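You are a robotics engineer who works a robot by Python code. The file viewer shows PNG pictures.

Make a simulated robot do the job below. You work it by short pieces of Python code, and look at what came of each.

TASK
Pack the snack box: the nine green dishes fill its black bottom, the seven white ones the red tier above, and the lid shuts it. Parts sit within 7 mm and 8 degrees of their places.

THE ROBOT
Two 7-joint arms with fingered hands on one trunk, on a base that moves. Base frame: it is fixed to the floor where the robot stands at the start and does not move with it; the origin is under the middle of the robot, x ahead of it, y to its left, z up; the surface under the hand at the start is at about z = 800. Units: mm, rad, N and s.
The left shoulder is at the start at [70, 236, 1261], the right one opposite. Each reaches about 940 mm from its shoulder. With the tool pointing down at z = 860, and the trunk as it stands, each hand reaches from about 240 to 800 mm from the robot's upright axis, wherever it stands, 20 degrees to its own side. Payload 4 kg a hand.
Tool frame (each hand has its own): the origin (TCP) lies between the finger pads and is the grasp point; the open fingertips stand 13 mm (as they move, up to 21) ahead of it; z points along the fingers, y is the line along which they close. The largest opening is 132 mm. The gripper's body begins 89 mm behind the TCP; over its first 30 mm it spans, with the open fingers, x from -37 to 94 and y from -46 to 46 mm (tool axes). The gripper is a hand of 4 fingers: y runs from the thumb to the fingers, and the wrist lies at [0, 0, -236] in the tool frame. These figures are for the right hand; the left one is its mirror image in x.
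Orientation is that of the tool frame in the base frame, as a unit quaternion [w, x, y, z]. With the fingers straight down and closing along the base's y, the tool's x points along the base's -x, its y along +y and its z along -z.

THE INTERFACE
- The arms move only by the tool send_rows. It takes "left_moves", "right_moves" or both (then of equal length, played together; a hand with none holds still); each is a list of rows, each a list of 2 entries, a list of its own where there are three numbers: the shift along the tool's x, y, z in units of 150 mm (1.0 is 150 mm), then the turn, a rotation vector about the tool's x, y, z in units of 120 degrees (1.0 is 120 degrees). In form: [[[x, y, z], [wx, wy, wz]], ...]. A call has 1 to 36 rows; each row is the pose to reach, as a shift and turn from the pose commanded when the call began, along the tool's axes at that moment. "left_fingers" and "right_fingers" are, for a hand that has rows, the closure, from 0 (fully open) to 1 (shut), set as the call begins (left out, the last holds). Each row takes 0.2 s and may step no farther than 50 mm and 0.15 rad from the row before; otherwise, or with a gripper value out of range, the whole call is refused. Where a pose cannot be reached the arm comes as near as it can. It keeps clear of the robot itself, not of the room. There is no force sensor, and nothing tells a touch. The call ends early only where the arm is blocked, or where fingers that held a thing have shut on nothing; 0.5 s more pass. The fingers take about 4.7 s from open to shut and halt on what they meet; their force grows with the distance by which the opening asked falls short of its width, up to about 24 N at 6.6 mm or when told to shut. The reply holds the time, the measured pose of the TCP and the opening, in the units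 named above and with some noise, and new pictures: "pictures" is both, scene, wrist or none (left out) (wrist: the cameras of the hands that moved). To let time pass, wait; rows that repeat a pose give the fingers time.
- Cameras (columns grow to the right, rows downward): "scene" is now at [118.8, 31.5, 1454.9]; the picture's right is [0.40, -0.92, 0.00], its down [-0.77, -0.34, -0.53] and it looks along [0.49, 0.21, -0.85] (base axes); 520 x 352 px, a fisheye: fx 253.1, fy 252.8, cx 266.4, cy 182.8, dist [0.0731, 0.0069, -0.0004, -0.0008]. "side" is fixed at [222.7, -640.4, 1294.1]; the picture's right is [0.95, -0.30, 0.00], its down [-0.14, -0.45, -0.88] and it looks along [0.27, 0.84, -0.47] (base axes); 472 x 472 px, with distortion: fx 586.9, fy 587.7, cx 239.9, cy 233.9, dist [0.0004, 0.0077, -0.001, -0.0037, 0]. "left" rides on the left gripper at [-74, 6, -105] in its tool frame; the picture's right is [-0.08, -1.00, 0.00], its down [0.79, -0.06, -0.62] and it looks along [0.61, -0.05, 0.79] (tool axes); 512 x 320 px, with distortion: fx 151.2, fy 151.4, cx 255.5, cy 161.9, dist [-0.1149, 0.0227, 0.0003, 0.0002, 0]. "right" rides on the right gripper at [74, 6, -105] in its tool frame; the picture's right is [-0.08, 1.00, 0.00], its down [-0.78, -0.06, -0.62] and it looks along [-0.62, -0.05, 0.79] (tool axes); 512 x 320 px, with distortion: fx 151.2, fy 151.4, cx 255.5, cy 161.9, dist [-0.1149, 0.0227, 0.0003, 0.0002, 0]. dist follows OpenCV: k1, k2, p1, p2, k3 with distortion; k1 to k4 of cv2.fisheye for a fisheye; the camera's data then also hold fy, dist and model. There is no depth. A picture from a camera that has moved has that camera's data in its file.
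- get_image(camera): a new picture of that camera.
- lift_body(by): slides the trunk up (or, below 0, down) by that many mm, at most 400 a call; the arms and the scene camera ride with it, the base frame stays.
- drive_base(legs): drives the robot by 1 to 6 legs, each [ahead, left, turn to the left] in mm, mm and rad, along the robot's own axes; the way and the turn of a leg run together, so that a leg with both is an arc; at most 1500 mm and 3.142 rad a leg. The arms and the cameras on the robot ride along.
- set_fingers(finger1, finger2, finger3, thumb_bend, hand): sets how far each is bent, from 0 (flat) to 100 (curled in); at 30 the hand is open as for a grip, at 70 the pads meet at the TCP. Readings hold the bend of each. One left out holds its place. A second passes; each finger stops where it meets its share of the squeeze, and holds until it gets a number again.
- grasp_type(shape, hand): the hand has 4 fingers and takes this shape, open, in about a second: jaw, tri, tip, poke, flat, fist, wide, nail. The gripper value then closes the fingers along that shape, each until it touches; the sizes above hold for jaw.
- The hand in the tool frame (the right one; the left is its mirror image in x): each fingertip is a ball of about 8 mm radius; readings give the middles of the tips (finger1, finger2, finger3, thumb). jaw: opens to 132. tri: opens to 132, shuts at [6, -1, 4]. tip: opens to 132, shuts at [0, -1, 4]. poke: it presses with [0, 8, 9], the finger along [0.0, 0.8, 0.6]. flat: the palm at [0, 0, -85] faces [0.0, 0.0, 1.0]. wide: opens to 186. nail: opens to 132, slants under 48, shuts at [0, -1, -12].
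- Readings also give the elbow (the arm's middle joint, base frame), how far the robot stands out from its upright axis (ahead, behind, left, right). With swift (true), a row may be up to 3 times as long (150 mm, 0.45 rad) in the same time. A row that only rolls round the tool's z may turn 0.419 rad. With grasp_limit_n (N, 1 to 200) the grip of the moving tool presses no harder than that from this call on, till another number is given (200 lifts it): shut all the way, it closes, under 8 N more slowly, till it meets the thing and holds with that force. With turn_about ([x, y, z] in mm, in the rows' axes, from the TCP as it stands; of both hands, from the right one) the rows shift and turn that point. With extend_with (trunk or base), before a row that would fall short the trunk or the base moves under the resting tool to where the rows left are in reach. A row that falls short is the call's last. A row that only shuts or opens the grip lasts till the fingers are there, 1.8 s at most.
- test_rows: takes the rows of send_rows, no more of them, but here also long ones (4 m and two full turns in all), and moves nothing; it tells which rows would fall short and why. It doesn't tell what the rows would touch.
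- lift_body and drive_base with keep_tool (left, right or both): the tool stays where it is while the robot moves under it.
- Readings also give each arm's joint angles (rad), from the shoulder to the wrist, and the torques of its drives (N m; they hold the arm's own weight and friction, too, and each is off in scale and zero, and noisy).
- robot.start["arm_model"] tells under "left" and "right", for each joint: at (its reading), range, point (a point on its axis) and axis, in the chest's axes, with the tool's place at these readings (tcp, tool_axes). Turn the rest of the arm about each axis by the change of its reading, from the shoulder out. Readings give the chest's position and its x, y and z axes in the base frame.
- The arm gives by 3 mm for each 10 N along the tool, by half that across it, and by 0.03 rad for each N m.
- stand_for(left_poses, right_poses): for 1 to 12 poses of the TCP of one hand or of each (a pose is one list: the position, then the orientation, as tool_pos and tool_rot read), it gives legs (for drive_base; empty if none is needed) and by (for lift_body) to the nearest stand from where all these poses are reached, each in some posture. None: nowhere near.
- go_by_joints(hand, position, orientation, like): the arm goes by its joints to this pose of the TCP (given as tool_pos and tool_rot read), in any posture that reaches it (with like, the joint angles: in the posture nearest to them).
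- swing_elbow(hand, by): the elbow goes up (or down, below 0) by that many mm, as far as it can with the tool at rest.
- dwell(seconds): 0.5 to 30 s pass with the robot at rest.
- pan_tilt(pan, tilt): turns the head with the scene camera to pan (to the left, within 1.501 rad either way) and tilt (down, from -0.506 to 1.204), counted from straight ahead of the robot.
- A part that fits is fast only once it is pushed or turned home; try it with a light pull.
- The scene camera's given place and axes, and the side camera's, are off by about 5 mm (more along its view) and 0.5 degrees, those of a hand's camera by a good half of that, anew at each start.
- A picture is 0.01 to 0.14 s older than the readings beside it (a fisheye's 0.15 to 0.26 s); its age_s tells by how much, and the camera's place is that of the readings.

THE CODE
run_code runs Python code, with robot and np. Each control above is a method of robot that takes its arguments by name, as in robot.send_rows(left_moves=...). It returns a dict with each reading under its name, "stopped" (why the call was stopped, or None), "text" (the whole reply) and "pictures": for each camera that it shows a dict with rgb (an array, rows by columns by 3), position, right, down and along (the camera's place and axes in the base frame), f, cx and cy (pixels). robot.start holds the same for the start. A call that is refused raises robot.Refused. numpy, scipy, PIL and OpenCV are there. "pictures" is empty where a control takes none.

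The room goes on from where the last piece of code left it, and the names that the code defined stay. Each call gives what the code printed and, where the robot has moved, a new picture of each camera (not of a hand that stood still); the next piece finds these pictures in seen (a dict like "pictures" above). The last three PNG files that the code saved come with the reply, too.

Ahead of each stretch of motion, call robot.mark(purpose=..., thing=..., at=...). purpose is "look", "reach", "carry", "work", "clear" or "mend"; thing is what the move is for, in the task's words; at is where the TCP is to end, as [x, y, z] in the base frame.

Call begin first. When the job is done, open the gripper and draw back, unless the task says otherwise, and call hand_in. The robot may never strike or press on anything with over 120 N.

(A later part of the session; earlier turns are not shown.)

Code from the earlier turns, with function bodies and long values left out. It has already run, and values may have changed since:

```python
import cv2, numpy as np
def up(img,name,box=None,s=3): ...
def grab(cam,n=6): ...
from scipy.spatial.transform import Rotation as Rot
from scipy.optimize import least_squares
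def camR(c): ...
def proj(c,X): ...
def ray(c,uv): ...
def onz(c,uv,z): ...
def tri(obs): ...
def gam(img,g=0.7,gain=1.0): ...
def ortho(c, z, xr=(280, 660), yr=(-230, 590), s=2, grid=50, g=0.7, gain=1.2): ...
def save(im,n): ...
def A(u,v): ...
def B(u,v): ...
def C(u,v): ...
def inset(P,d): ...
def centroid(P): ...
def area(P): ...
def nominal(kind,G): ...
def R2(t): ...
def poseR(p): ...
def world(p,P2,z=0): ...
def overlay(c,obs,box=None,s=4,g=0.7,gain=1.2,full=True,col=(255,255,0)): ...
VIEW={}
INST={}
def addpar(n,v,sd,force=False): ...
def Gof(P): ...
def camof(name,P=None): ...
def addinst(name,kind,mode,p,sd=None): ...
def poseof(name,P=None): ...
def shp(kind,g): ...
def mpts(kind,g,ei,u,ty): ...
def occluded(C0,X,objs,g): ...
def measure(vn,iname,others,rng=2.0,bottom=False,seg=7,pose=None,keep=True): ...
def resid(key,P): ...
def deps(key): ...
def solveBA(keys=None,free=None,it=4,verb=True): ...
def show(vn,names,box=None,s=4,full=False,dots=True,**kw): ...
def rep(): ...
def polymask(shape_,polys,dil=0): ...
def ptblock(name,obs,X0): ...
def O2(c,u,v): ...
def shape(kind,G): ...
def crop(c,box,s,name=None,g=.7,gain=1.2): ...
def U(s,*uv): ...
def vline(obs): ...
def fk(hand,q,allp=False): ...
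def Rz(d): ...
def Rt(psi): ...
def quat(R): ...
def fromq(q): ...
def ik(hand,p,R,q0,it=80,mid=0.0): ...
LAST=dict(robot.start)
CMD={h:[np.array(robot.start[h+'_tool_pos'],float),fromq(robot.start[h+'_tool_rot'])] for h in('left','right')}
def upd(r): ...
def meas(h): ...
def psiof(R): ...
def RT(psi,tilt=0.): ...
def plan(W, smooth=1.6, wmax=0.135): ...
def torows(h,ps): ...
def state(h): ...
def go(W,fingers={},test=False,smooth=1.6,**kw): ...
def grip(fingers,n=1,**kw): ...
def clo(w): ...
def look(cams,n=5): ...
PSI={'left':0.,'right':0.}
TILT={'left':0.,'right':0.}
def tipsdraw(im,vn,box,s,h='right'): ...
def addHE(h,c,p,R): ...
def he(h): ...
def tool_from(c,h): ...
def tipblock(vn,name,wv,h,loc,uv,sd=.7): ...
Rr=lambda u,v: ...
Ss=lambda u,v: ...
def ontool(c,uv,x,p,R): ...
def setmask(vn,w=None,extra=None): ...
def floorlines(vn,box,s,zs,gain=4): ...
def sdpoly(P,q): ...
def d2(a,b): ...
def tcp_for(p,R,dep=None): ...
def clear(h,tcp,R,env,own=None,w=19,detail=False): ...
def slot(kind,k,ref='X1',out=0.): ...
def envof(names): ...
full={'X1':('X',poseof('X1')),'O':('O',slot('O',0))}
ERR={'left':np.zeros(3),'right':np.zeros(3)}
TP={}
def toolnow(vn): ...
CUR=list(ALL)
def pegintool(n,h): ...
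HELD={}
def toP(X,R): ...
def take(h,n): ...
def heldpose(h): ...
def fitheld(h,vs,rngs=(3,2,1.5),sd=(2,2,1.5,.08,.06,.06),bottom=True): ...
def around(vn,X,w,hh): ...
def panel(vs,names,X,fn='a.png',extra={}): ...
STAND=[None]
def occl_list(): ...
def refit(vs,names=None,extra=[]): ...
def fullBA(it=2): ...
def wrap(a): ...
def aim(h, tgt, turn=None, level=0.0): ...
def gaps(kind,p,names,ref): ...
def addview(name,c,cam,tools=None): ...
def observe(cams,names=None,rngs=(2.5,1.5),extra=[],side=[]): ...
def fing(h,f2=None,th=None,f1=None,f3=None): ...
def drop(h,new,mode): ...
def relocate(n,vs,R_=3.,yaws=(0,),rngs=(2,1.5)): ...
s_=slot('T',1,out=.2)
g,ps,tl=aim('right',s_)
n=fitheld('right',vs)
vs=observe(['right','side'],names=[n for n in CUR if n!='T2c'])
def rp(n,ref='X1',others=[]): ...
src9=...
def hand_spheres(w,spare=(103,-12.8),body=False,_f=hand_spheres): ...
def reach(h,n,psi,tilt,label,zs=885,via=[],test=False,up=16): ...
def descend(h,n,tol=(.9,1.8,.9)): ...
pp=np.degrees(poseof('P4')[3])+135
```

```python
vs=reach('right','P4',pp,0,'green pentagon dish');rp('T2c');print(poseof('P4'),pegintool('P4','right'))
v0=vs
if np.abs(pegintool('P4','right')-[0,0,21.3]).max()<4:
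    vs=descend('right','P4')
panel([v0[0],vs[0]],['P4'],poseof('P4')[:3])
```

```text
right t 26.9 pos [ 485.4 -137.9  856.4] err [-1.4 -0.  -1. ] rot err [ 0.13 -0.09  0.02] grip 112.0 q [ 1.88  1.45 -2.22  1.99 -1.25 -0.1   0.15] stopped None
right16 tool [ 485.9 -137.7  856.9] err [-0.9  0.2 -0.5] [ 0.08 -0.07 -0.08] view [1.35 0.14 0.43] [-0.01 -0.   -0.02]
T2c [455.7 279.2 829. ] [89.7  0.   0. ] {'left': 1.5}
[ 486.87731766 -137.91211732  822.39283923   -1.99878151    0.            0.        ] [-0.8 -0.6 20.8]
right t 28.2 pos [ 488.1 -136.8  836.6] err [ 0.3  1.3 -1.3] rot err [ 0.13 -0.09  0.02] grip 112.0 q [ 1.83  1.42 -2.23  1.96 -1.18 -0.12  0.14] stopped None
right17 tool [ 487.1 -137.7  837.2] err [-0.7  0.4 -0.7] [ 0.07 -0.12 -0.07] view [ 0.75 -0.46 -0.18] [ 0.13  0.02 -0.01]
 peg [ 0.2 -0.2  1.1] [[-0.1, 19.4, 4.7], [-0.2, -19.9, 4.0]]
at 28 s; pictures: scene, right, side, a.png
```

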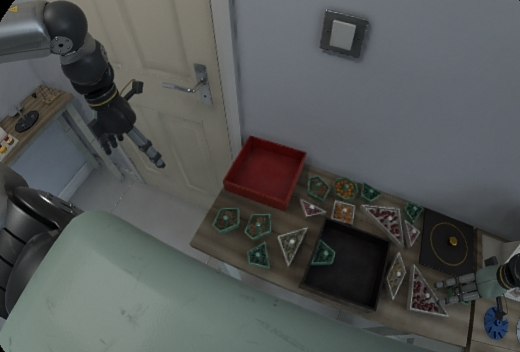

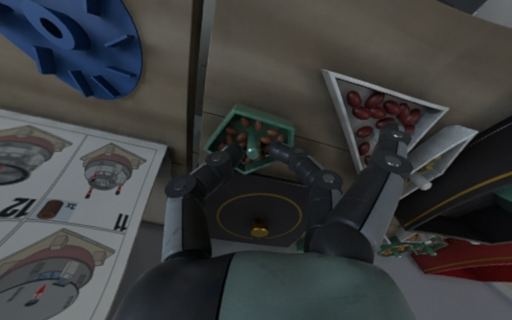

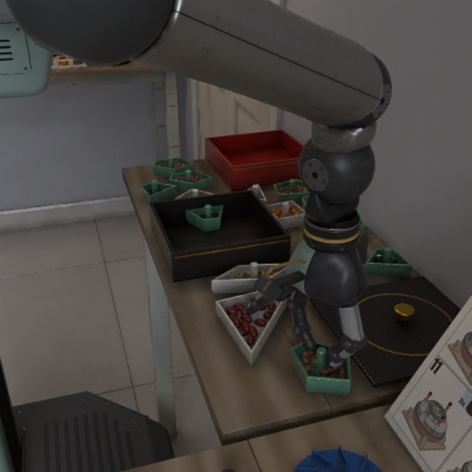

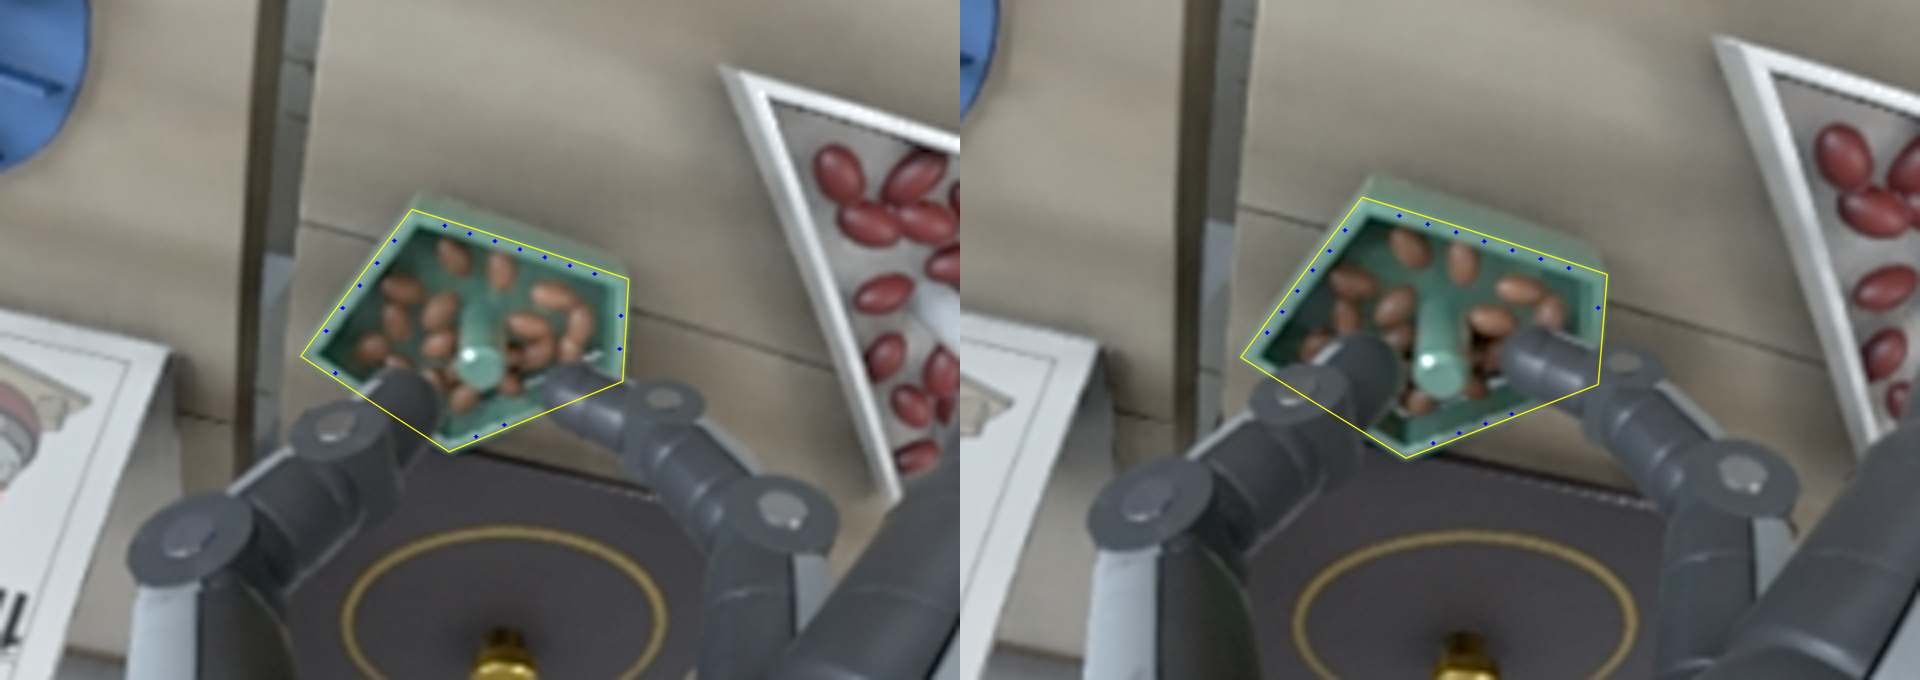

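```python
def pinch(h,n,f=(71.5,67)):
    fing(h,*f,0,0)
    vs=observe([h,'side'],names=[k for k in CUR if k!=n]);take(h,n);HELD[h]['t'][1]=.3;HELD[h]['n']=n[:2] if n[1:2].isdigit() else n[:1]
    return vs,fitheld(h,vs,sd=(2,2,.5,.08,.02,.02))
def lift(h,z,label,at):
    robot.mark(purpose='carry',thing=label,at=np.round(at,1).tolist());c=CMD[h][0]
    go({h:[(c+[0,0,10],PSI[h],TILT[h],7),(np.r_[c[:2],z],PSI[h],TILT[h],22)]})
    vs=observe([h,'side']);print(LAST[h+'_fingertips'][1::2]);return vs,fitheld(h,vs)
vs,n=pinch('right','P4');s_=slot('P',2,out=.5)
vs,n=lift('right',880,'green pentagon dish',s_[:3]+[0,0,15]);panel(vs,[n],poseof(n)[:3])
g,ps,tl=aim('right',s_);go({'right':[(g+[0,0,60],ps,tl,35),(g,ps,tl,15)]},test=True)
```

```text
fingers [0.0, 67.0, 0.0, 68.0] [[23.5, 103.0, -13.0], [-0.4, 12.8, 6.0], [-22.1, 102.8, -12.5], [-0.2, -14.6, 4.5]] pos [488.0, -136.7, 836.6] None
right18 tool [ 486.9 -137.6  837.2] err [-0.9  0.5 -0.7] [ 0.04 -0.13 -0.04] view [ 0.7  -0.45 -0.23] [ 0.1   0.01 -0.05]
held P4@18 [ 486.1 -135.7  822.3] [-114.     0.7   -0. ] change [-0.6  1.7 -0.1] [ 0.4  0.7 -0. ] sd [0.1  0.1  0.17] [0.3 0.3 0.3] peg [0.2 1.9 1.2] [18, 21]
right t 30.9 pos [ 487.6 -138.1  880. ] err [-0.2 -0.   0. ] rot err [ 0.13 -0.09  0.02] grip 106.4 q [ 1.9   1.47 -2.15  2.01 -1.32 -0.08  0.16] stopped None
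right19 tool [ 487.  -138.4  879.6] err [-0.8 -0.3 -0.4] [ 0.05 -0.09 -0.07] view [ 0.93  0.07 -0.39] [ 0.05 -0.01 -0.03]
[[-0.2, 8.0, 4.8], [-0.1, -15.3, 3.9]]
held P4@19 [ 488.7 -136.5  865.2] [-113.6    3.6   -1.2] change [ 2.5 -0.1  0.5] [ 0.5  2.9 -1.2] sd [0.73 1.48 1.07] [3.2 1.6 1.7] peg [-1.6  0.4  0.7] [3, 1]
15 rows right hand would fall short: row 8, 9, 10, 11 (row 8: joint 4, 5 at its end (1 is at the shoulder); short by 12.0 mm and 0.035 rad; another posture of the arm reaches the last pose; with extend_with the robot looks for a place from which the rows are in reach)
right fingertips at the last pose, as now bent (base frame): [[453.0, 251.0, 857.0], [400.0, 168.0, 838.0], [485.0, 218.0, 856.0], [384.0, 152.0, 839.0]]
at 31 s; pictures: scene, right, side, a.png
```

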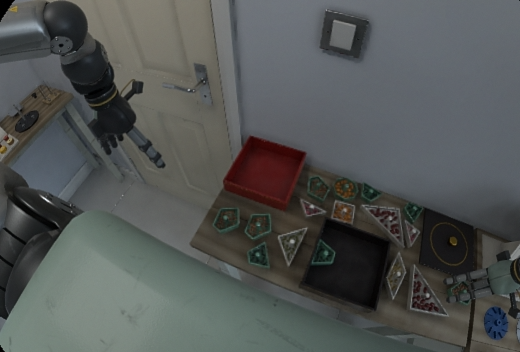

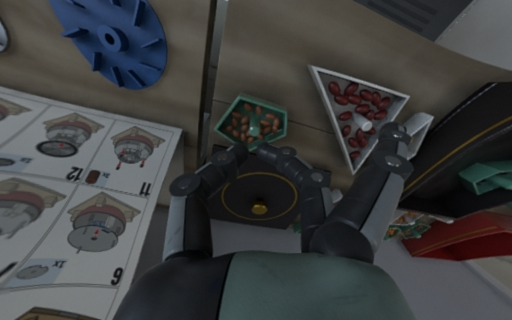

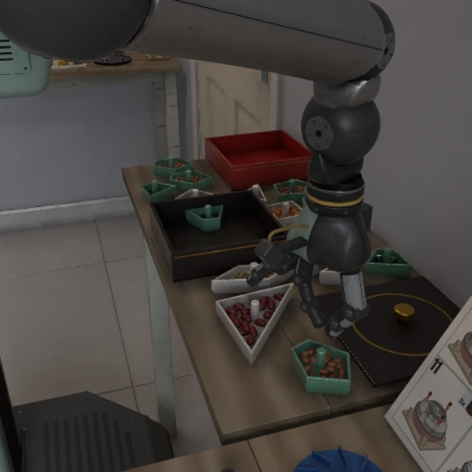

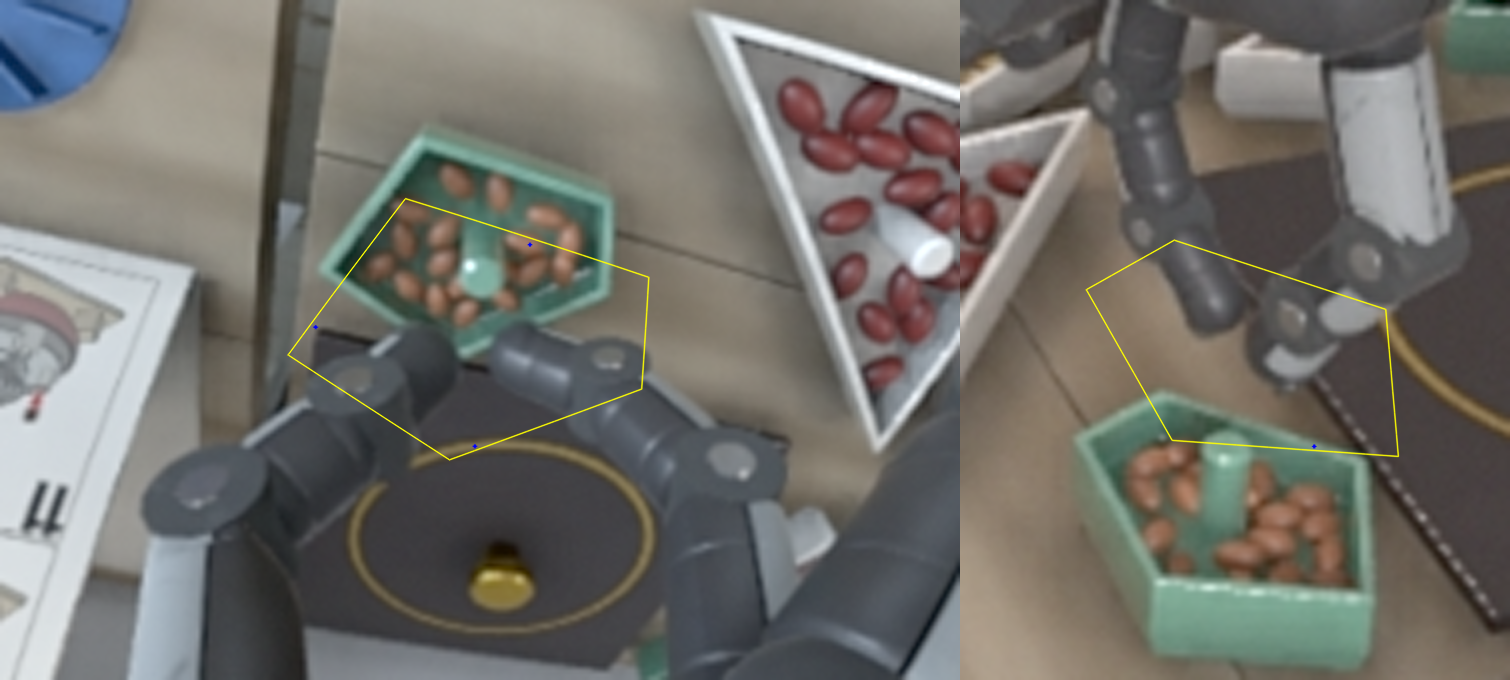

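```python
del HELD['right'];addinst('P4a','P','table',poseof('P4@18'),[3,3,.06]);CUR.append('P4a');print(relocate('P4a',vs,2),poseof('P4a'))
robot.mark(purpose='mend',thing='green pentagon dish',at=[486.,-136.,837.])
fing('right',63,65)
DEP=3.8
def descend(h,n,tol=(.9,1.8,.9),**kw):
    for i in range(3):
        p,R=TP[h];g=tcp_for(poseof(n),R);e=(g-p)@R
        if i and (np.abs(e)<tol).all(): break
        if i==2: print('still off',e);break
        t=CMD[h][0]+g-p
        go({h:[(t+[0,0,10],PSI[h],TILT[h],10),(t,PSI[h],TILT[h],5)] if i==0 else [(t,PSI[h],TILT[h],3)]},smooth=1,**kw)
        vs=observe([h]);print(' peg',pegintool(n,h),LAST[h+'_fingertips'][1::2])
    return vs
vs=descend('right','P4a',grasp_limit_n=12)
vs,n=pinch('right','P4a',(76,74));panel(vs,[n],poseof(n)[:3])
```

```text
37.9 [ 486.75391801 -138.12220697  822.39283923   -1.99819251    0.            0.        ]
fingers [0.0, 66.0, 0.0, 65.0] [[23.5, 103.0, -13.0], [0.2, 15.1, 4.3], [-22.1, 102.8, -12.5], [0.5, -18.1, 4.1]] pos [487.7, -137.9, 880.1] None
right t 33.8 pos [ 487.9 -136.8  834.7] err [ 0.4  1.1 -2.6] rot err [ 0.13 -0.09  0.02] grip 109.5 q [ 1.79  1.42 -2.19  1.96 -1.18 -0.12  0.14] stopped None
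right20 tool [ 487.5 -137.7  835.8] err [-0.   0.1 -1.5] [ 0.04 -0.12 -0.07] view [ 1.07 -0.19  0.16] [-0.01  0.02 -0.04]
 peg [ 0.8 -0.1 -0.3] [[-0.3, 19.4, 5.4], [0.5, -18.1, 4.1]]
right t 34.3 pos [ 485.6 -137.7  836.7] err [-1.2  0.6 -1.7] rot err [ 0.13 -0.09  0.02] grip 109.5 q [ 1.8   1.43 -2.19  1.96 -1.18 -0.12  0.14] stopped None
right21 tool [ 485.7 -137.7  836.9] err [-1.1  0.6 -1.5] [ 0.04 -0.11 -0.06] view [ 2.29 -0.15 -0.24] [ 0.11  0.19 -0.08]
 peg [-0.8 -0.8  0.8] [[-0.3, 19.4, 5.4], [0.5, -18.1, 4.1]]
fingers [0.0, 66.0, 0.0, 69.0] [[23.5, 103.0, -13.0], [-0.4, 15.4, 4.4], [-23.0, 106.9, -15.3], [-0.1, -9.4, 3.7]] pos [485.8, -137.8, 836.7] None
right22 tool [ 485.9 -137.8  837. ] err [-0.9  0.5 -1.5] [ 0.04 -0.14 -0.04] view [ 2.31 -0.16 -0.3 ] [ 0.08  0.18 -0.12]
held P4@22 [ 484.8 -132.3  822.1] [-114.1    0.4   -0.1] change [-1.6  4.9 -0.3] [ 0.3  0.4 -0.1] sd [0.11 0.15 0.21] [0.3 0.3 0.3] peg [-0.8  5.4  1.1] [13, 21]
at 35 s; pictures: scene, right, side, a.png
```

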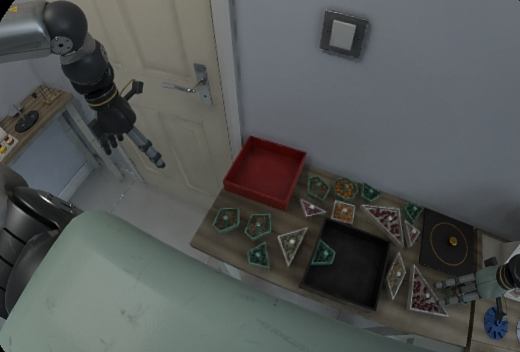

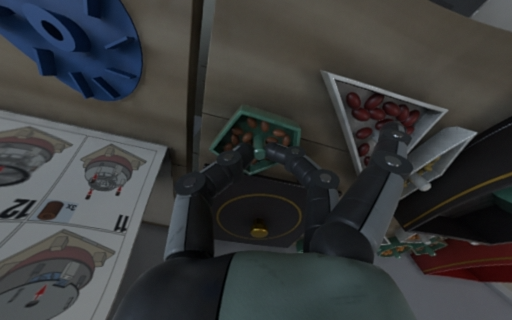

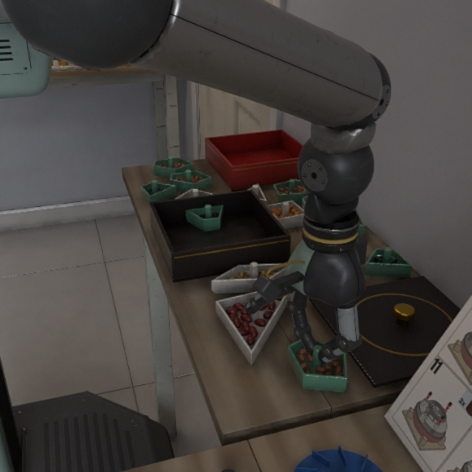

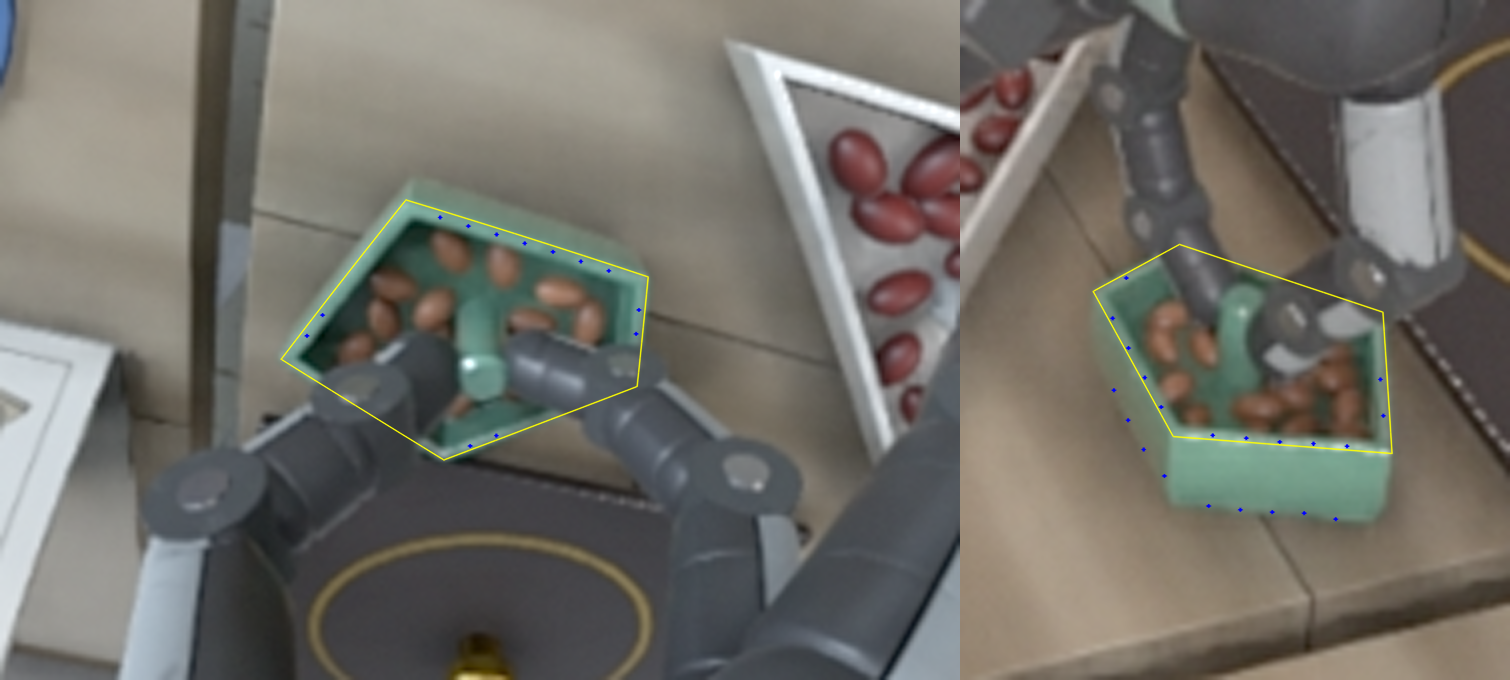

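```python
s_=slot('P',2,out=.5)
vs,n=lift('right',880,'green pentagon dish',s_[:3]+[0,0,15]);panel(vs,[n],poseof(n)[:3]);print(LAST['right_fingertips'],LAST['right_bend'])
g,ps,tl=aim('right',s_);go({'right':[([475,60,895],ps+20,tl,35),(g+[8,0,52],ps,tl,35),(g,ps,tl,15)]},test=True)
QN=[1.65,.4,-2.1,2.1,-1.15,0,0]
for dz in (0,60,100):
    ch=np.array([111,325,1260+dz]);print(dz)
    for h,p in [('right',(638,424,850)),('right',(454,122,900)),('right',(454,122,920)),('right',(400,160,945)),('right',(442,-19,945)),('right',(473,75,945)),('left',(390,434,838)),('left',(390,434,895)),('left',(450,558,895)),('left',(456,369,945))]:
        q,e,el=ik(h,np.array(p)-ch,Rt(0),np.array(QN)*([1,1,1,1,1,1,1] if h=='right' else [1,1,1,1,1,1,1]),mid=.1);print(' ',h,p,q.round(2),round(e,1),(el+ch).round(0))
```

```text
right t 36.8 pos [ 487.5 -137.6  878.3] err [ 0.7  0.7 -1.7] rot err [ 0.13 -0.09  0.02] grip 101.1 q [ 1.87  1.47 -2.11  2.01 -1.33 -0.08  0.16] stopped None
right23 tool [ 486.9 -138.5  878.7] err [ 0.1 -0.3 -1.3] [ 0.06 -0.14 -0.06] view [ 0.43  1.36 -0.92] [-0.03 -0.01  0.  ]
[[-0.4, 16.4, 4.4], [-0.1, -9.4, 3.7]]
held P4@23 [ 485.9 -133.3  863.5] [-114.1   -1.    -0.6] change [ 0.2 -0.2 -0.3] [ 0.  -1.5 -0.5] sd [0.11 0.13 0.2 ] [0.3 0.3 0.3] peg [-0.9  5.5  1.5] [14, 21]
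[[23.5, 103.0, -13.0], [-0.4, 16.4, 4.4], [-23.0, 106.9, -15.3], [-0.1, -9.4, 3.7]] [0.0, 66.0, 0.0, 69.0]
15 rows every row is in reach
right fingertips at the last pose, as now bent (base frame): [[451.0, 248.0, 858.0], [405.0, 170.0, 839.0], [486.0, 217.0, 861.0], [388.0, 153.0, 841.0]]
0
  right (638, 424, 850) [ 1.59 -0.2  -1.97  1.1  -1.21  0.19  1.33] 0.0 [ 513.  184. 1253.]
  right (454, 122, 900) [ 1.81  0.8  -2.06  2.41 -1.24 -0.11  1.55] 0.0 [ 436. -142. 1309.]
  right (454, 122, 920) [ 1.89  0.8  -2.06  2.44 -1.24 -0.05  1.57] 0.0 [ 431. -143. 1327.]
  right (400, 160, 945) [ 1.82  0.69 -1.85  2.49 -1.35 -0.    1.89] 42.6 [ 458. -111. 1323.]
  right (442, -19, 945) [ 2.06  1.34 -2.12  2.43 -1.45  0.02  1.06] 0.0 [ 277. -245. 1294.]
  right (473, 75, 945) [ 1.99  0.96 -2.09  2.4  -1.29  0.04  1.38] 0.0 [ 386. -183. 1336.]
  left (390, 434, 838) [ 1.6   0.4  -2.09  2.4  -1.19 -0.34 -1.22] 0.0 [ 509.  667. 1258.]
  left (390, 434, 895) [ 1.78  0.4  -2.03  2.49 -1.19 -0.17 -1.12] 4.1 [ 504.  667. 1318.]
  left (450, 558, 895) [ 1.79  0.94 -2.06  2.42 -1.27 -0.14 -1.71] 0.0 [ 404.  821. 1297.]
  left (456, 369, 945) [ 1.95  0.27 -1.97  2.27 -1.11  0.11 -1.19] 0.0 [ 500.  622. 1379.]
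60
  right (638, 424, 850) [ 1.41 -0.22 -1.93  0.94 -1.22  0.06  1.2 ] 0.0 [ 504.  193. 1258.]
  right (454, 122, 900) [ 1.59  0.8  -2.03  2.31 -1.23 -0.28  1.46] 0.0 [ 441. -142. 1311.]
  right (454, 122, 920) [ 1.66  0.8  -2.04  2.34 -1.23 -0.23  1.49] 0.0 [ 441. -142. 1331.]
  right (400, 160, 945) [ 1.72  0.64 -2.03  2.49 -1.26 -0.22  1.83] 11.8 [ 473.  -96. 1349.]
  right (442, -19, 945) [ 1.7   1.34 -1.97  2.36 -1.36 -0.17  1.  ] 0.0 [ 286. -244. 1322.]
  right (473, 75, 945) [ 1.76  0.96 -2.04  2.33 -1.27 -0.14  1.32] 0.0 [ 398. -182. 1347.]
  left (390, 434, 838) [ 1.39  0.43 -2.08  2.25 -1.2  -0.49 -1.37] 0.0 [ 497.  679. 1248.]
  left (390, 434, 895) [ 1.59  0.4  -2.09  2.39 -1.19 -0.35 -1.22] 0.0 [ 509.  667. 1314.]
  left (450, 558, 895) [ 1.55  0.93 -2.    2.31 -1.24 -0.31 -1.81] 0.0 [ 408.  820. 1304.]
  left (456, 369, 945) [ 1.78  0.25 -2.01  2.2  -1.14 -0.06 -1.25] 0.0 [ 517.  616. 1380.]
100
  right (638, 424, 850) [ 1.29 -0.25 -1.87  0.79 -1.22 -0.04  1.08] 0.0 [ 491.  204. 1261.]
  right (454, 122, 900) [ 1.44  0.8  -1.99  2.22 -1.21 -0.37  1.37] 0.0 [ 437. -142. 1313.]
  right (454, 122, 920) [ 1.52  0.8  -2.01  2.26 -1.22 -0.33  1.42] 0.0 [ 440. -142. 1332.]
  right (400, 160, 945) [ 1.61  0.62 -2.08  2.45 -1.22 -0.34  1.75] 0.0 [ 476.  -93. 1357.]
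  right (442, -19, 945) [ 1.5   1.32 -1.89  2.29 -1.28 -0.27  0.94] 0.0 [ 292. -242. 1341.]
  right (473, 75, 945) [ 1.6   0.96 -2.    2.26 -1.24 -0.24  1.26] 0.0 [ 401. -181. 1353.]
  left (390, 434, 838) [ 1.24  0.46 -2.04  2.15 -1.19 -0.57 -1.5 ] 0.0 [ 480.  689. 1245.]
  left (390, 434, 895) [ 1.45  0.42 -2.09  2.3  -1.2  -0.45 -1.32] 0.0 [ 502.  675. 1308.]
  left (450, 558, 895) [ 1.39  0.93 -1.95  2.22 -1.2  -0.4  -1.9 ] 0.0 [ 404.  818. 1309.]
  left (456, 369, 945) [ 1.66  0.25 -2.03  2.13 -1.15 -0.16 -1.31] 0.0 [ 522.  616. 1377.]
at 37 s; pictures: scene, right, side, a.png
```

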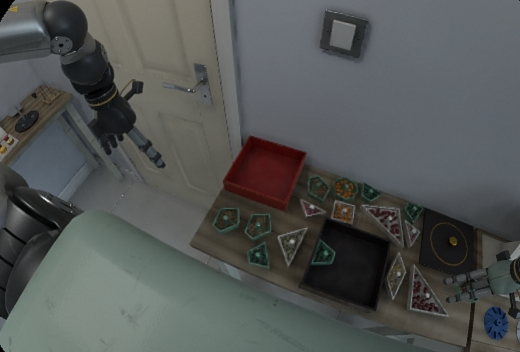

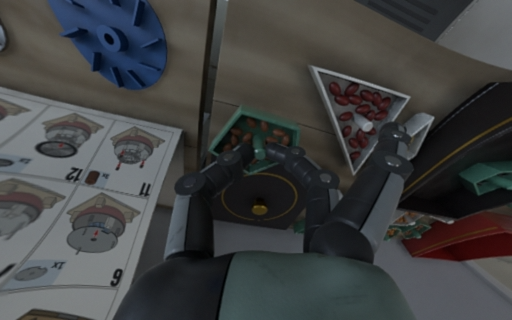

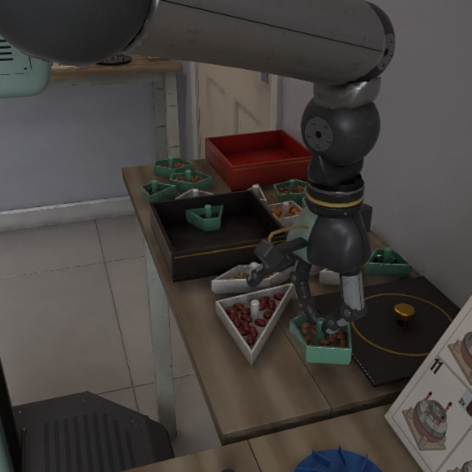

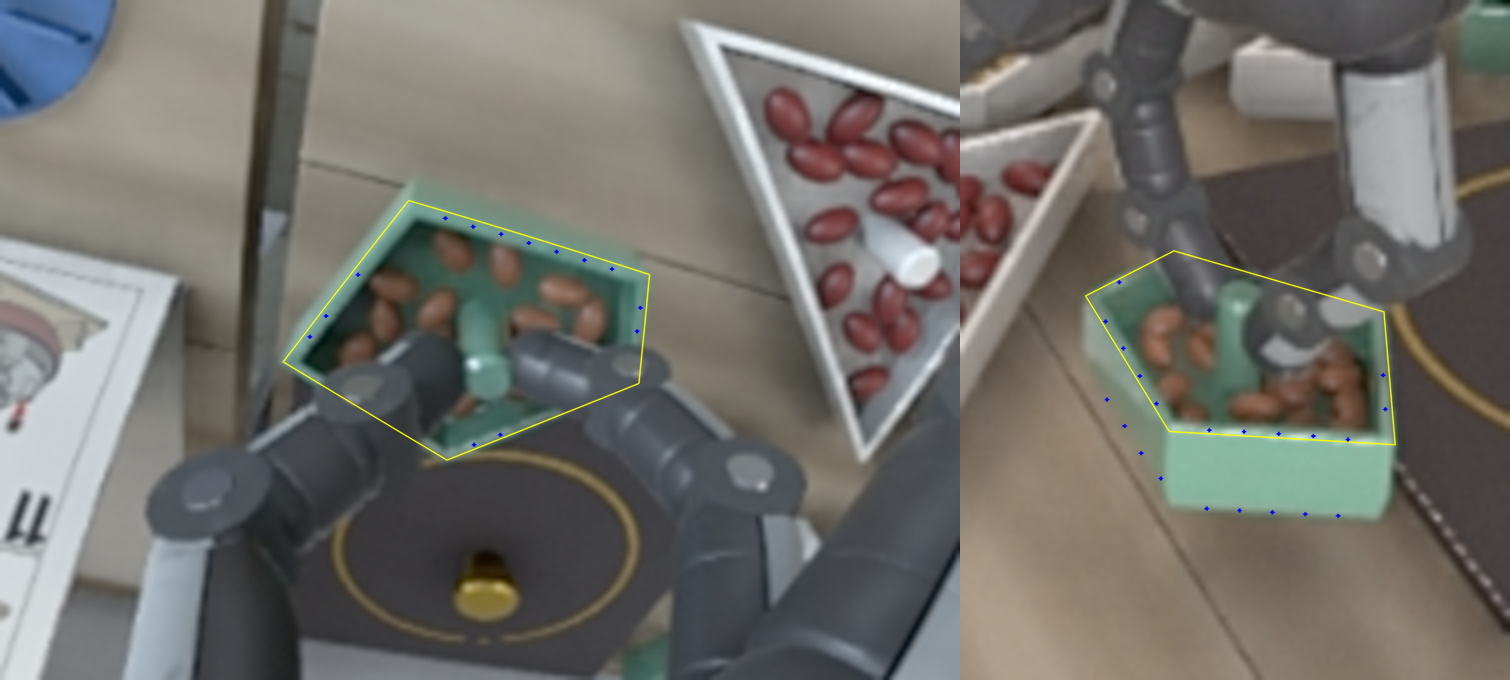

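```python
INBOX=['T2c'];REF=['X1']
def check(h,tgt,draw=True):
    vs=observe([h,'side']);n=fitheld(h,vs);o=poseof(n)
    print(' off',(o[:3]-tgt[:3]).round(1),round(wrap(np.degrees(o[3]-tgt[3])),1),gaps(INST[n]['kind'],o,INBOX,REF[0]),LAST[h+'_fingertips'][1::2],LAST[h+'_bend'])
    if draw: panel(vs,[n,REF[0]]+INBOX,o[:3])
    return vs,n
def carry(h,tgt,inw,hz,via=[],turn=None,test=False,top=50,level=0.,far=8):
    g,ps,tl=aim(h,tgt,turn,level);inw=np.r_[inw,0.];u=inw/max(np.linalg.norm(inw),1e-6)
    W=[(np.array(p,float),PSI[h]+(ps-PSI[h])*f,TILT[h],v) for p,f,v in via]
    W+=[(g+u*far+[0,0,top+6],ps,tl,32),(g+inw+[0,0,top-8],ps,tl,14),(g+inw+[0,0,hz],ps,tl,12)]
    if test: return go({h:W+[(g,ps,tl,10)]},test=True)
    go({h:W});return check(h,tgt)
def setdown(h,tgt,dz=0.,mid=.45):
    g,ps,tl=aim(h,tgt);t=g-ERR[h]+[0,0,dz];hz=CMD[h][0][2]-t[2]
    go({h:[(t+[0,0,max(hz-3,0)],ps,tl,4),(t,ps,tl,6 if hz>15 else 4)]},smooth=1);return check(h,tgt)
vs,n=carry('right',s_,[2.5,2.5],10,via=[([478,50,895],.65,32)])
```

```text
right t 39.8 pos [413.4 145.9 897.6] err [ 16.3 -14.6  43.4] rot err [0.56 0.14 4.17] grip 100.7 q [ 1.54  0.77 -1.76  2.52 -1.46 -0.18  2.45] stopped None
right24 tool [411.3 145.8 896.8] err [ 14.1 -14.7  42.6] [0.54 0.02 4.21] view [-1.18 -2.18 -0.6 ] [-0.07  0.16  0.1 ]
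held P4@24 [415.  149.2 882.6] [-176.2   -2.2    1.8] change [-0.4 -0.1  1. ] [-0.5 -1.9  1. ] sd [0.1  0.11 0.17] [0.3 0.4 0.4] peg [-0.5  5.7  0.5] [18, 14]
 off [ 16.2 -11.6  53.6] 3.8 {'right': -13.5} [[-0.4, 16.4, 4.4], [-0.1, -9.4, 3.7]] [0.0, 66.0, 0.0, 70.0]
at 40 s; pictures: scene, right, side, a.png
```

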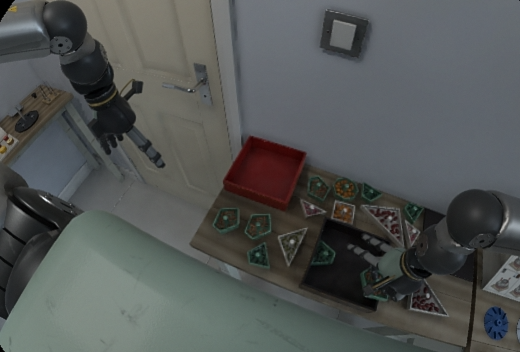

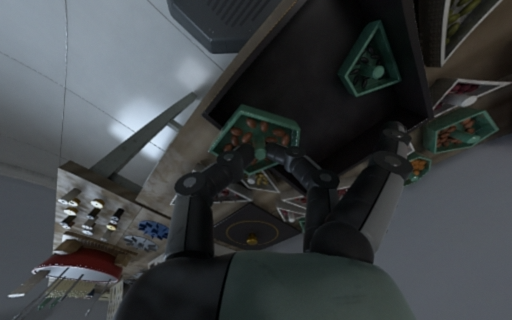

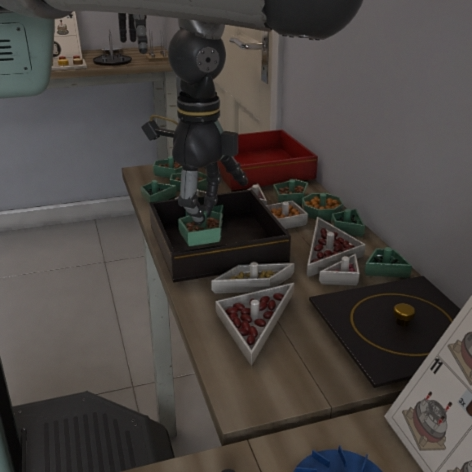

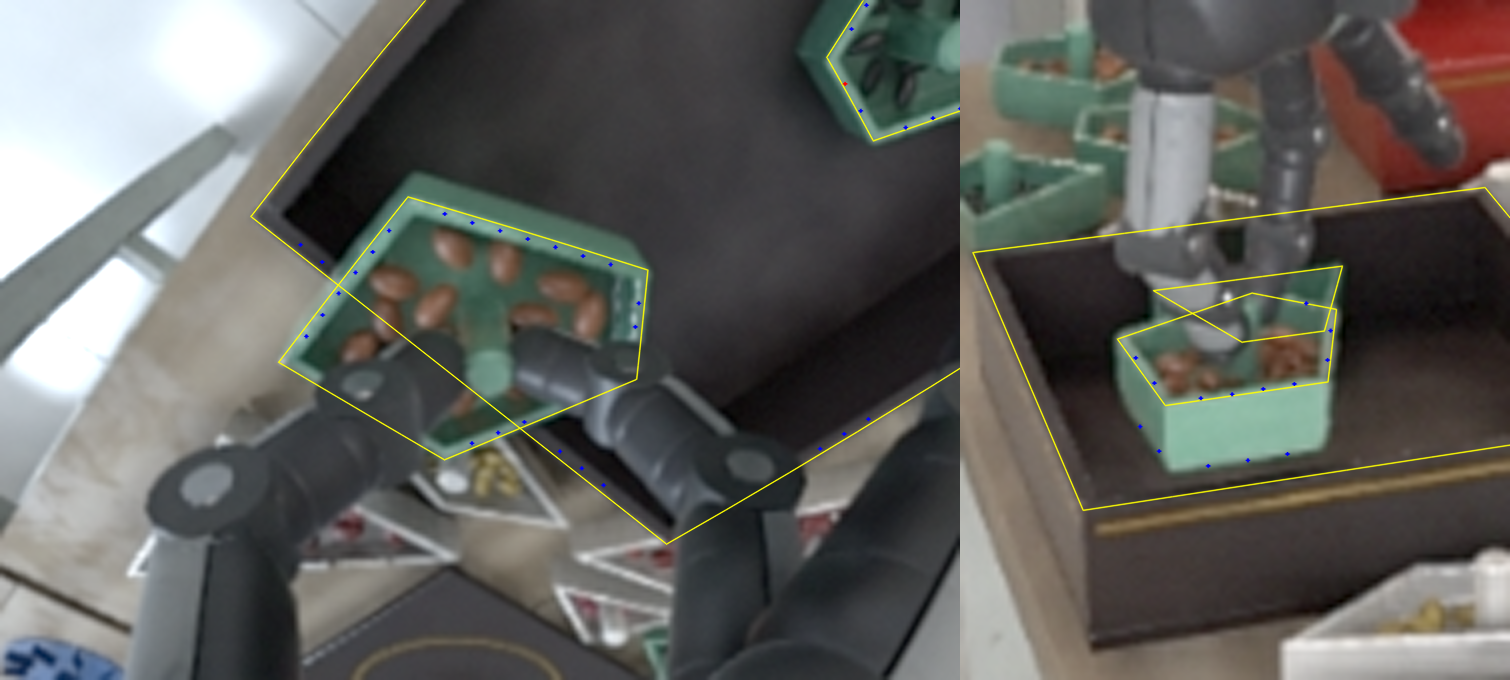

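```python
print(LAST['text']);print([k for k in LAST if k not in robot.start])
print(robot.test_rows(right_moves=[[[0,0,0],[0,0,0]]])['text']);p,R=meas('right');print(np.array(LAST['right_fingertips'])@R.T+p)
```

```text
clock: 39.8
left_tool_pos: [422.7, 751.8, 1046.4]
left_tool_rot: [-0.001, 0.002, 1.0, -0.001]
left_grip_width: 132.2
left_shape: jaw
left_bend: [30.0, 30.0, 30.0, 30.0]
left_fingertips: [[-23.2, 73.8, 4.7], [0.1, 73.8, 4.5], [23.1, 74.4, 4.9], [0.5, -75.6, 3.6]]
left_joint angles: [0.227, 2.204, -0.269, 2.388, -1.1, 0.414, -2.386]
left_joint torques: [3.49, 12.06, 5.66, -3.18, -0.09, 0.05, -0.06]
left_elbow: [163.8, 843.7, 1462.4]
right_tool_pos: [413.4, 145.9, 897.6]
right_tool_rot: [-0.003, 0.352, 0.936, 0.004]
right_grip_width: 100.7
right_shape: fingers
right_bend: [0.0, 66.0, 0.0, 70.0]
right_fingertips: [[23.5, 103.0, -13.0], [-0.4, 16.4, 4.4], [-23.0, 106.9, -15.3], [-0.1, -9.4, 3.7]]
right_joint angles: [1.541, 0.771, -1.758, 2.517, -1.457, -0.182, 2.45]
right_joint torques: [14.15, -0.95, 5.25, 1.08, 0.04, 0.06, 0.18]
right_elbow: [444.8, -133.4, 1245.9]
right hand out of reach, approached as far as the arm can: row 11 (row 11: joint 4, 5 at its end (1 is at the shoulder); short by 11.0 mm and 0.035 rad)
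right joints allow a turn about the tool's z of: [0.524, -5.411]
trunk travel left (down, up): [-740.0, 200.0]
robot x, y, heading: [103.1, 322.5, -0.001]
stands out: [416.0, 288.0, 606.0, 526.0]
chest position: [108.9, 323.1, 1260.4]
chest axes: [[1.0, -0.0043, -0.0022], [0.0043, 1.0, -0.0009], [0.0022, 0.0009, 1.0]]
head pan, tilt: [0.415, 1.004]
["right joints allow a turn about the tool's z of", 'right hand out of reach, approached as far as the arm can']
every row is in reach
right fingertips at the last pose, as now bent (base frame): [[465.0, 237.0, 912.0], [424.0, 157.0, 894.0], [501.0, 209.0, 915.0], [408.0, 138.0, 895.0]]
[[463.6321717  238.73255419 911.35121122]
 [424.49535742 158.01420314 893.28501147]
 [501.18490158 211.00490888 913.2799839 ]
 [407.27071393 138.79926652 893.84880868]]
at 40 s; pictures: scene, side
```

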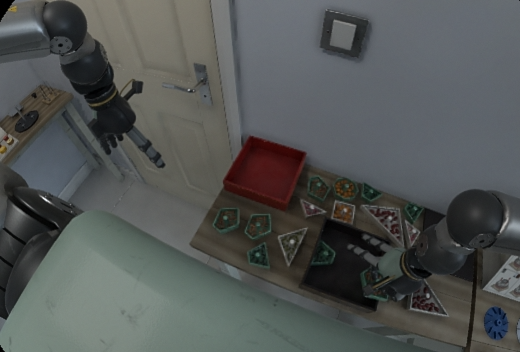

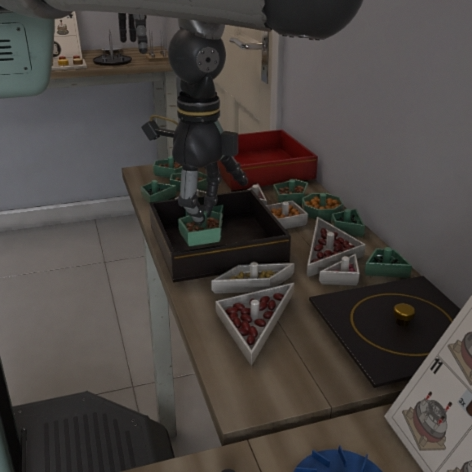

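```python
import re,ast
def sync(h,N=8,setit=True):
    rg=np.random.default_rng(1);D=[]
    for i in range(N):
        sh=rg.normal(size=3);sh*=(700 if i%2 else 30)/np.linalg.norm(sh);rv=rg.normal(size=3);rv*=rg.uniform(.3,2)/np.linalg.norm(rv)
        t=robot.test_rows(**{h+'_moves':[[(sh/150).tolist(),(rv/np.radians(120)).tolist()]]})['text']
        D.append((sh,Rot.from_rotvec(rv).as_matrix(),np.array(ast.literal_eval(re.search(r'\(base frame\): (\[\[.*\]\])',t).group(1)))))
    p,R=meas(h);tp=np.array(LAST[h+'_fingertips'])
    def f(x):
        Rn=Rot.from_rotvec(x[3:6]).as_matrix()@R;T=tp+x[6:].reshape(4,3)
        return np.r_[np.concatenate([((T@Q.T+sh)@Rn.T+p+x[:3]-Y).ravel() for sh,Q,Y in D]),x[6:]*.5]
    o=least_squares(f,np.zeros(18));x=o.x;Rn=Rot.from_rotvec(x[3:6]).as_matrix()@R
    print('sync',h,(p+x[:3]).round(2),'vs CMD',(p+x[:3]-CMD[h][0]).round(2),np.degrees(Rot.from_matrix(Rn@CMD[h][1].T).as_rotvec()).round(2),'rms',o.fun.std().round(2),'tips',x[6:].round(1))
    if setit:
        CMD[h]=[p+x[:3],Rn];PSI[h]+=wrap(psiof(Rn)-PSI[h]);TILT[h]=np.degrees(Rot.from_matrix(Rt(PSI[h]).T@Rn).as_rotvec()[1])
def go(W,fingers={},test=False,smooth=1.6,**kw):
    P_=plan(W,smooth);a={h+'_moves':torows(h,P_[h]) for h in P_}
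    r=robot.test_rows(**a);ok='every row is in reach' in r['text']
    if test: print(len(list(a.values())[0]),'rows',r['text'].split('\n')[0] if ok else r['text']);return ok
    if not ok: raise RuntimeError('not moved: '+r['text'])
    for h,f in fingers.items(): a[h+'_fingers']=float(f)
    r=upd(robot.send_rows(**a,**kw))
    for h in W:
        CMD[h]=[P_[h][-1][0].copy(),P_[h][-1][1].copy()];PSI[h]=W[h][-1][1];TILT[h]=W[h][-1][2];state(h)
    if r['stopped'] or 'out of reach' in r['text']: print(r['text']);raise RuntimeError('stopped')
    return r
r=upd(robot.lift_body(by=70,keep_tool='right'));print(r['stopped'],r['chest position'])
sync('right');sync('left');state('right');state('left')
vs,n=check('right',s_);carry('right',s_,[2.5,2.5],10,test=True,top=48,far=4)
```

```text
None [110.2, 323.1, 1330.3]
sync right [413.56 145.48 897.12] vs CMD [ 16.41 -15.03  42.91] [ 0.3  -0.01  4.  ] rms 0.23 tips [-0.6  0.1  0.   0.5 -0.3  0.6 -0.2 -0.9 -0.4 -0.   0.4 -0.8]
sync left [ 422.82  751.5  1118.6 ] vs CMD [-1.64 -2.12 71.  ] [ 0.04 -0.04  0.01] rms 0.25 tips [ 0.3  0.2  0.2 -0.2  0.1  0.4 -0.  -0.1 -0.  -0.4 -0.4  0.5]
right t 41.5 pos [413.2 147.  896.7] err [-0.4  1.5 -0.4] rot err [0.29 0.26 0.16] grip 100.7 q [ 1.38  0.76 -1.86  2.38 -1.36 -0.4   2.31] stopped None
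left t 41.5 pos [ 424.   752.6 1116.4] err [ 1.2  1.1 -2.2] rot err [-0.04  0.04 -0.01] grip 132.2 q [ 0.22  2.2  -0.27  2.39 -1.1   0.41 -2.38] stopped None
right25 tool [411.6 146.3 896.2] err [-1.9  0.8 -0.9] [0.2  0.13 0.22] view [-1.01 -2.25 -0.55] [-0.1   0.17  0.08]
held P4@25 [415.4 149.7 882. ] [-176.1   -2.4    1.8] change [ 0.  0. -0.] [ 0.1 -0.1 -0.1] sd [0.1  0.11 0.18] [0.3 0.4 0.4] peg [-0.5  5.7  0.5] [18, 14]
 off [ 16.6 -11.1  53. ] 3.9 {'right': -13.2} [[-0.4, 16.4, 4.4], [-0.1, -9.4, 3.7]] [0.0, 66.0, 0.0, 70.0]
7 rows every row is in reach
at 41 s; pictures: scene, left, side, a.png
```

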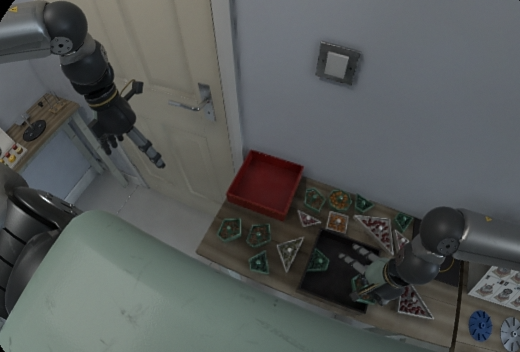

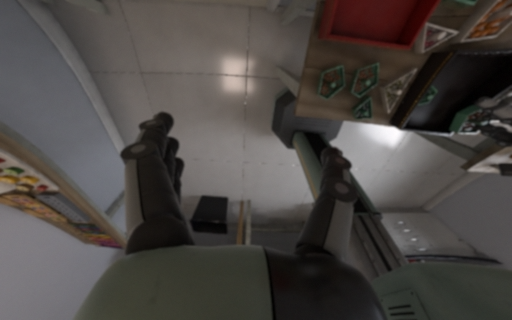

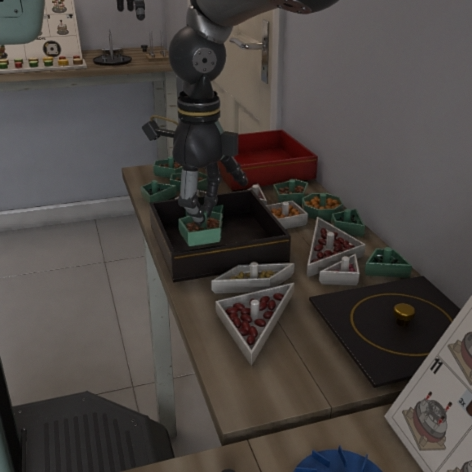

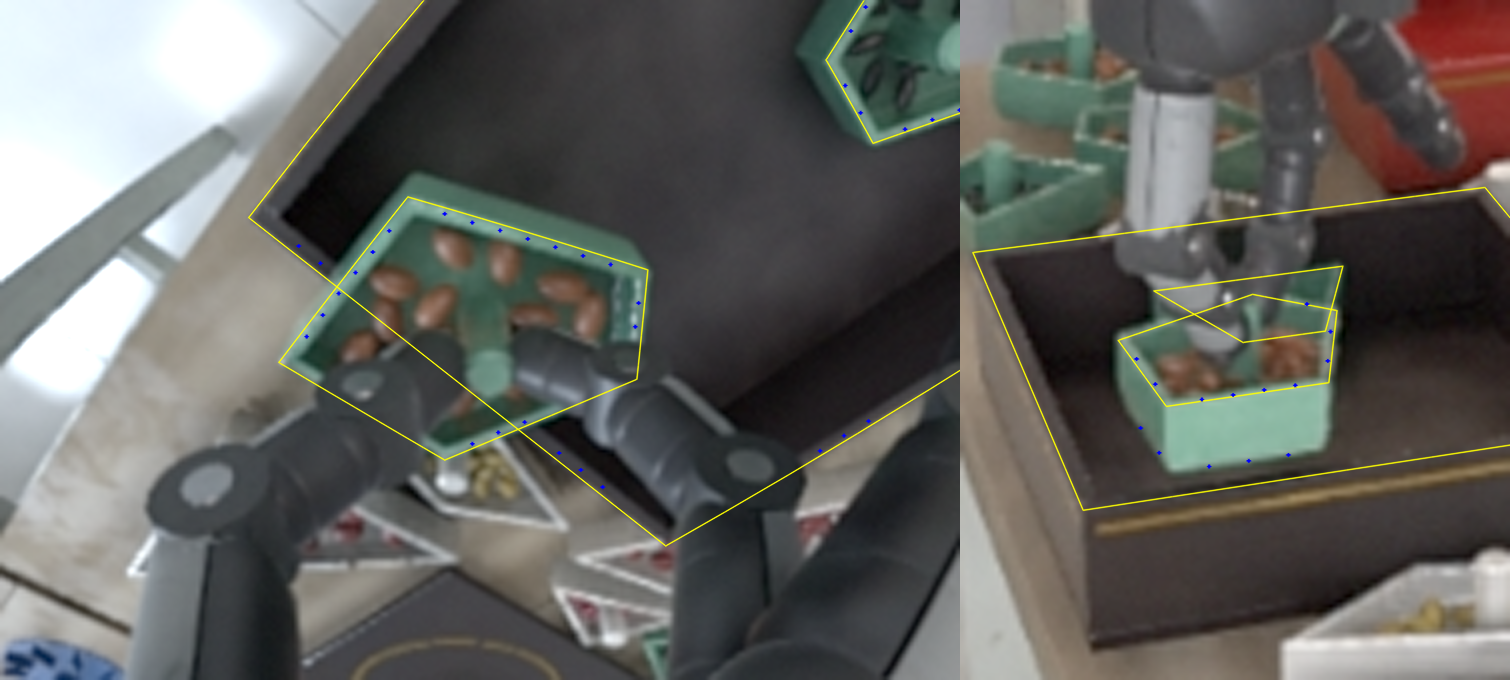

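```python
def addview(name,c,cam,tools=None):
    VIEW[name]=dict(c=c,cam=cam,R=camR(c),tools=tools,st=STAND[0] if cam!='side' else None)
    addpar('v:'+name,np.zeros(6),[1e-3]*3+[1e-6]*3 if cam=='side' else [1.2]*3+[.0025]*3)
observe.__defaults__=(None,(3,2,1.5),[],[])
def carry(h,tgt,inw,hz,via=[],turn=None,test=False,top=50,level=0.,far=8):
    g,ps,tl=aim(h,tgt,turn,level);inw=np.r_[inw,0.];u=inw/max(np.linalg.norm(inw),1e-6)
    if np.linalg.norm(g-CMD[h][0])<100: g=g-ERR[h]
    W=[(np.array(p,float),PSI[h]+(ps-PSI[h])*f,TILT[h],v) for p,f,v in via]
    W+=[(g+u*far+[0,0,top+6],ps,tl,32),(g+inw+u*1.5+[0,0,top-8],ps,tl,12),(g+inw+[0,0,hz],ps,tl,12)]
    if test: return go({h:W+[(g,ps,tl,10)]},test=True)
    go({h:W});return check(h,tgt)
vs,n=carry('right',s_,[2.5,2.5],10,top=48,far=6)
o=poseof(n)
if np.linalg.norm((o-s_)[:2])<7 and min(gaps('P',o,INBOX,'X1').values())>0: vs,n=setdown('right',s_)
```

```text
right t 43.7 pos [399.7 159.6 854.3] err [-0.2 -0.4  0.2] rot err [0.05 0.03 0.  ] grip 100.7 q [ 1.37  0.66 -2.03  2.3  -1.22 -0.5   2.38] stopped None
right26 tool [397.4 158.5 854. ] err [-2.5 -1.5 -0.1] [-0.07 -0.11  0.01] view [-1.55 -2.4  -0.73] [-0.09  0.15  0.  ]
held P4@26 [401.1 161.8 840.7] [179.2  -2.8   3. ] change [-0.3  0.2  0.9] [-0.6 -0.1  1.1] sd [0.17 0.18 0.52] [0.4 0.5 0.9] peg [-0.3  5.9 -0.4] [18, 3]
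 off [ 2.3  1.  11.7] -0.8 {'near': 2.0, 'right': 0.9} [[-0.4, 16.4, 4.4], [-0.1, -9.4, 3.7]] [0.0, 66.0, 0.0, 70.0]
right t 44.8 pos [398.6 159.3 843.9] err [ 0.1 -0.5  1.5] rot err [-0.05  0.07 -0.41] grip 100.7 q [ 1.35  0.65 -2.04  2.27 -1.2  -0.52  2.34] stopped None
right27 tool [396.7 159.2 842.7] err [-1.8 -0.7  0.3] [-0.07  0.01 -0.26] view [-1.11 -3.2  -0.5 ] [-0.    0.05  0.14]
held P4@27 [400.8 162.7 829.8] [179.1  -1.8   1.5] change [0.4 0.2 0.4] [-0.6  1.1 -1.6] sd [0.92 0.32 1.33] [1.  1.4 2.2] peg [-0.4  5.9 -0.7] [12, 0]
 off [1.9 1.9 0.7] -0.9 {'near': 1.8, 'right': 2.0} [[0.5, 16.3, 3.8], [-0.1, -9.4, 3.7]] [0.0, 66.0, 0.0, 69.0]
at 45 s; pictures: scene, right, side, a.png
```

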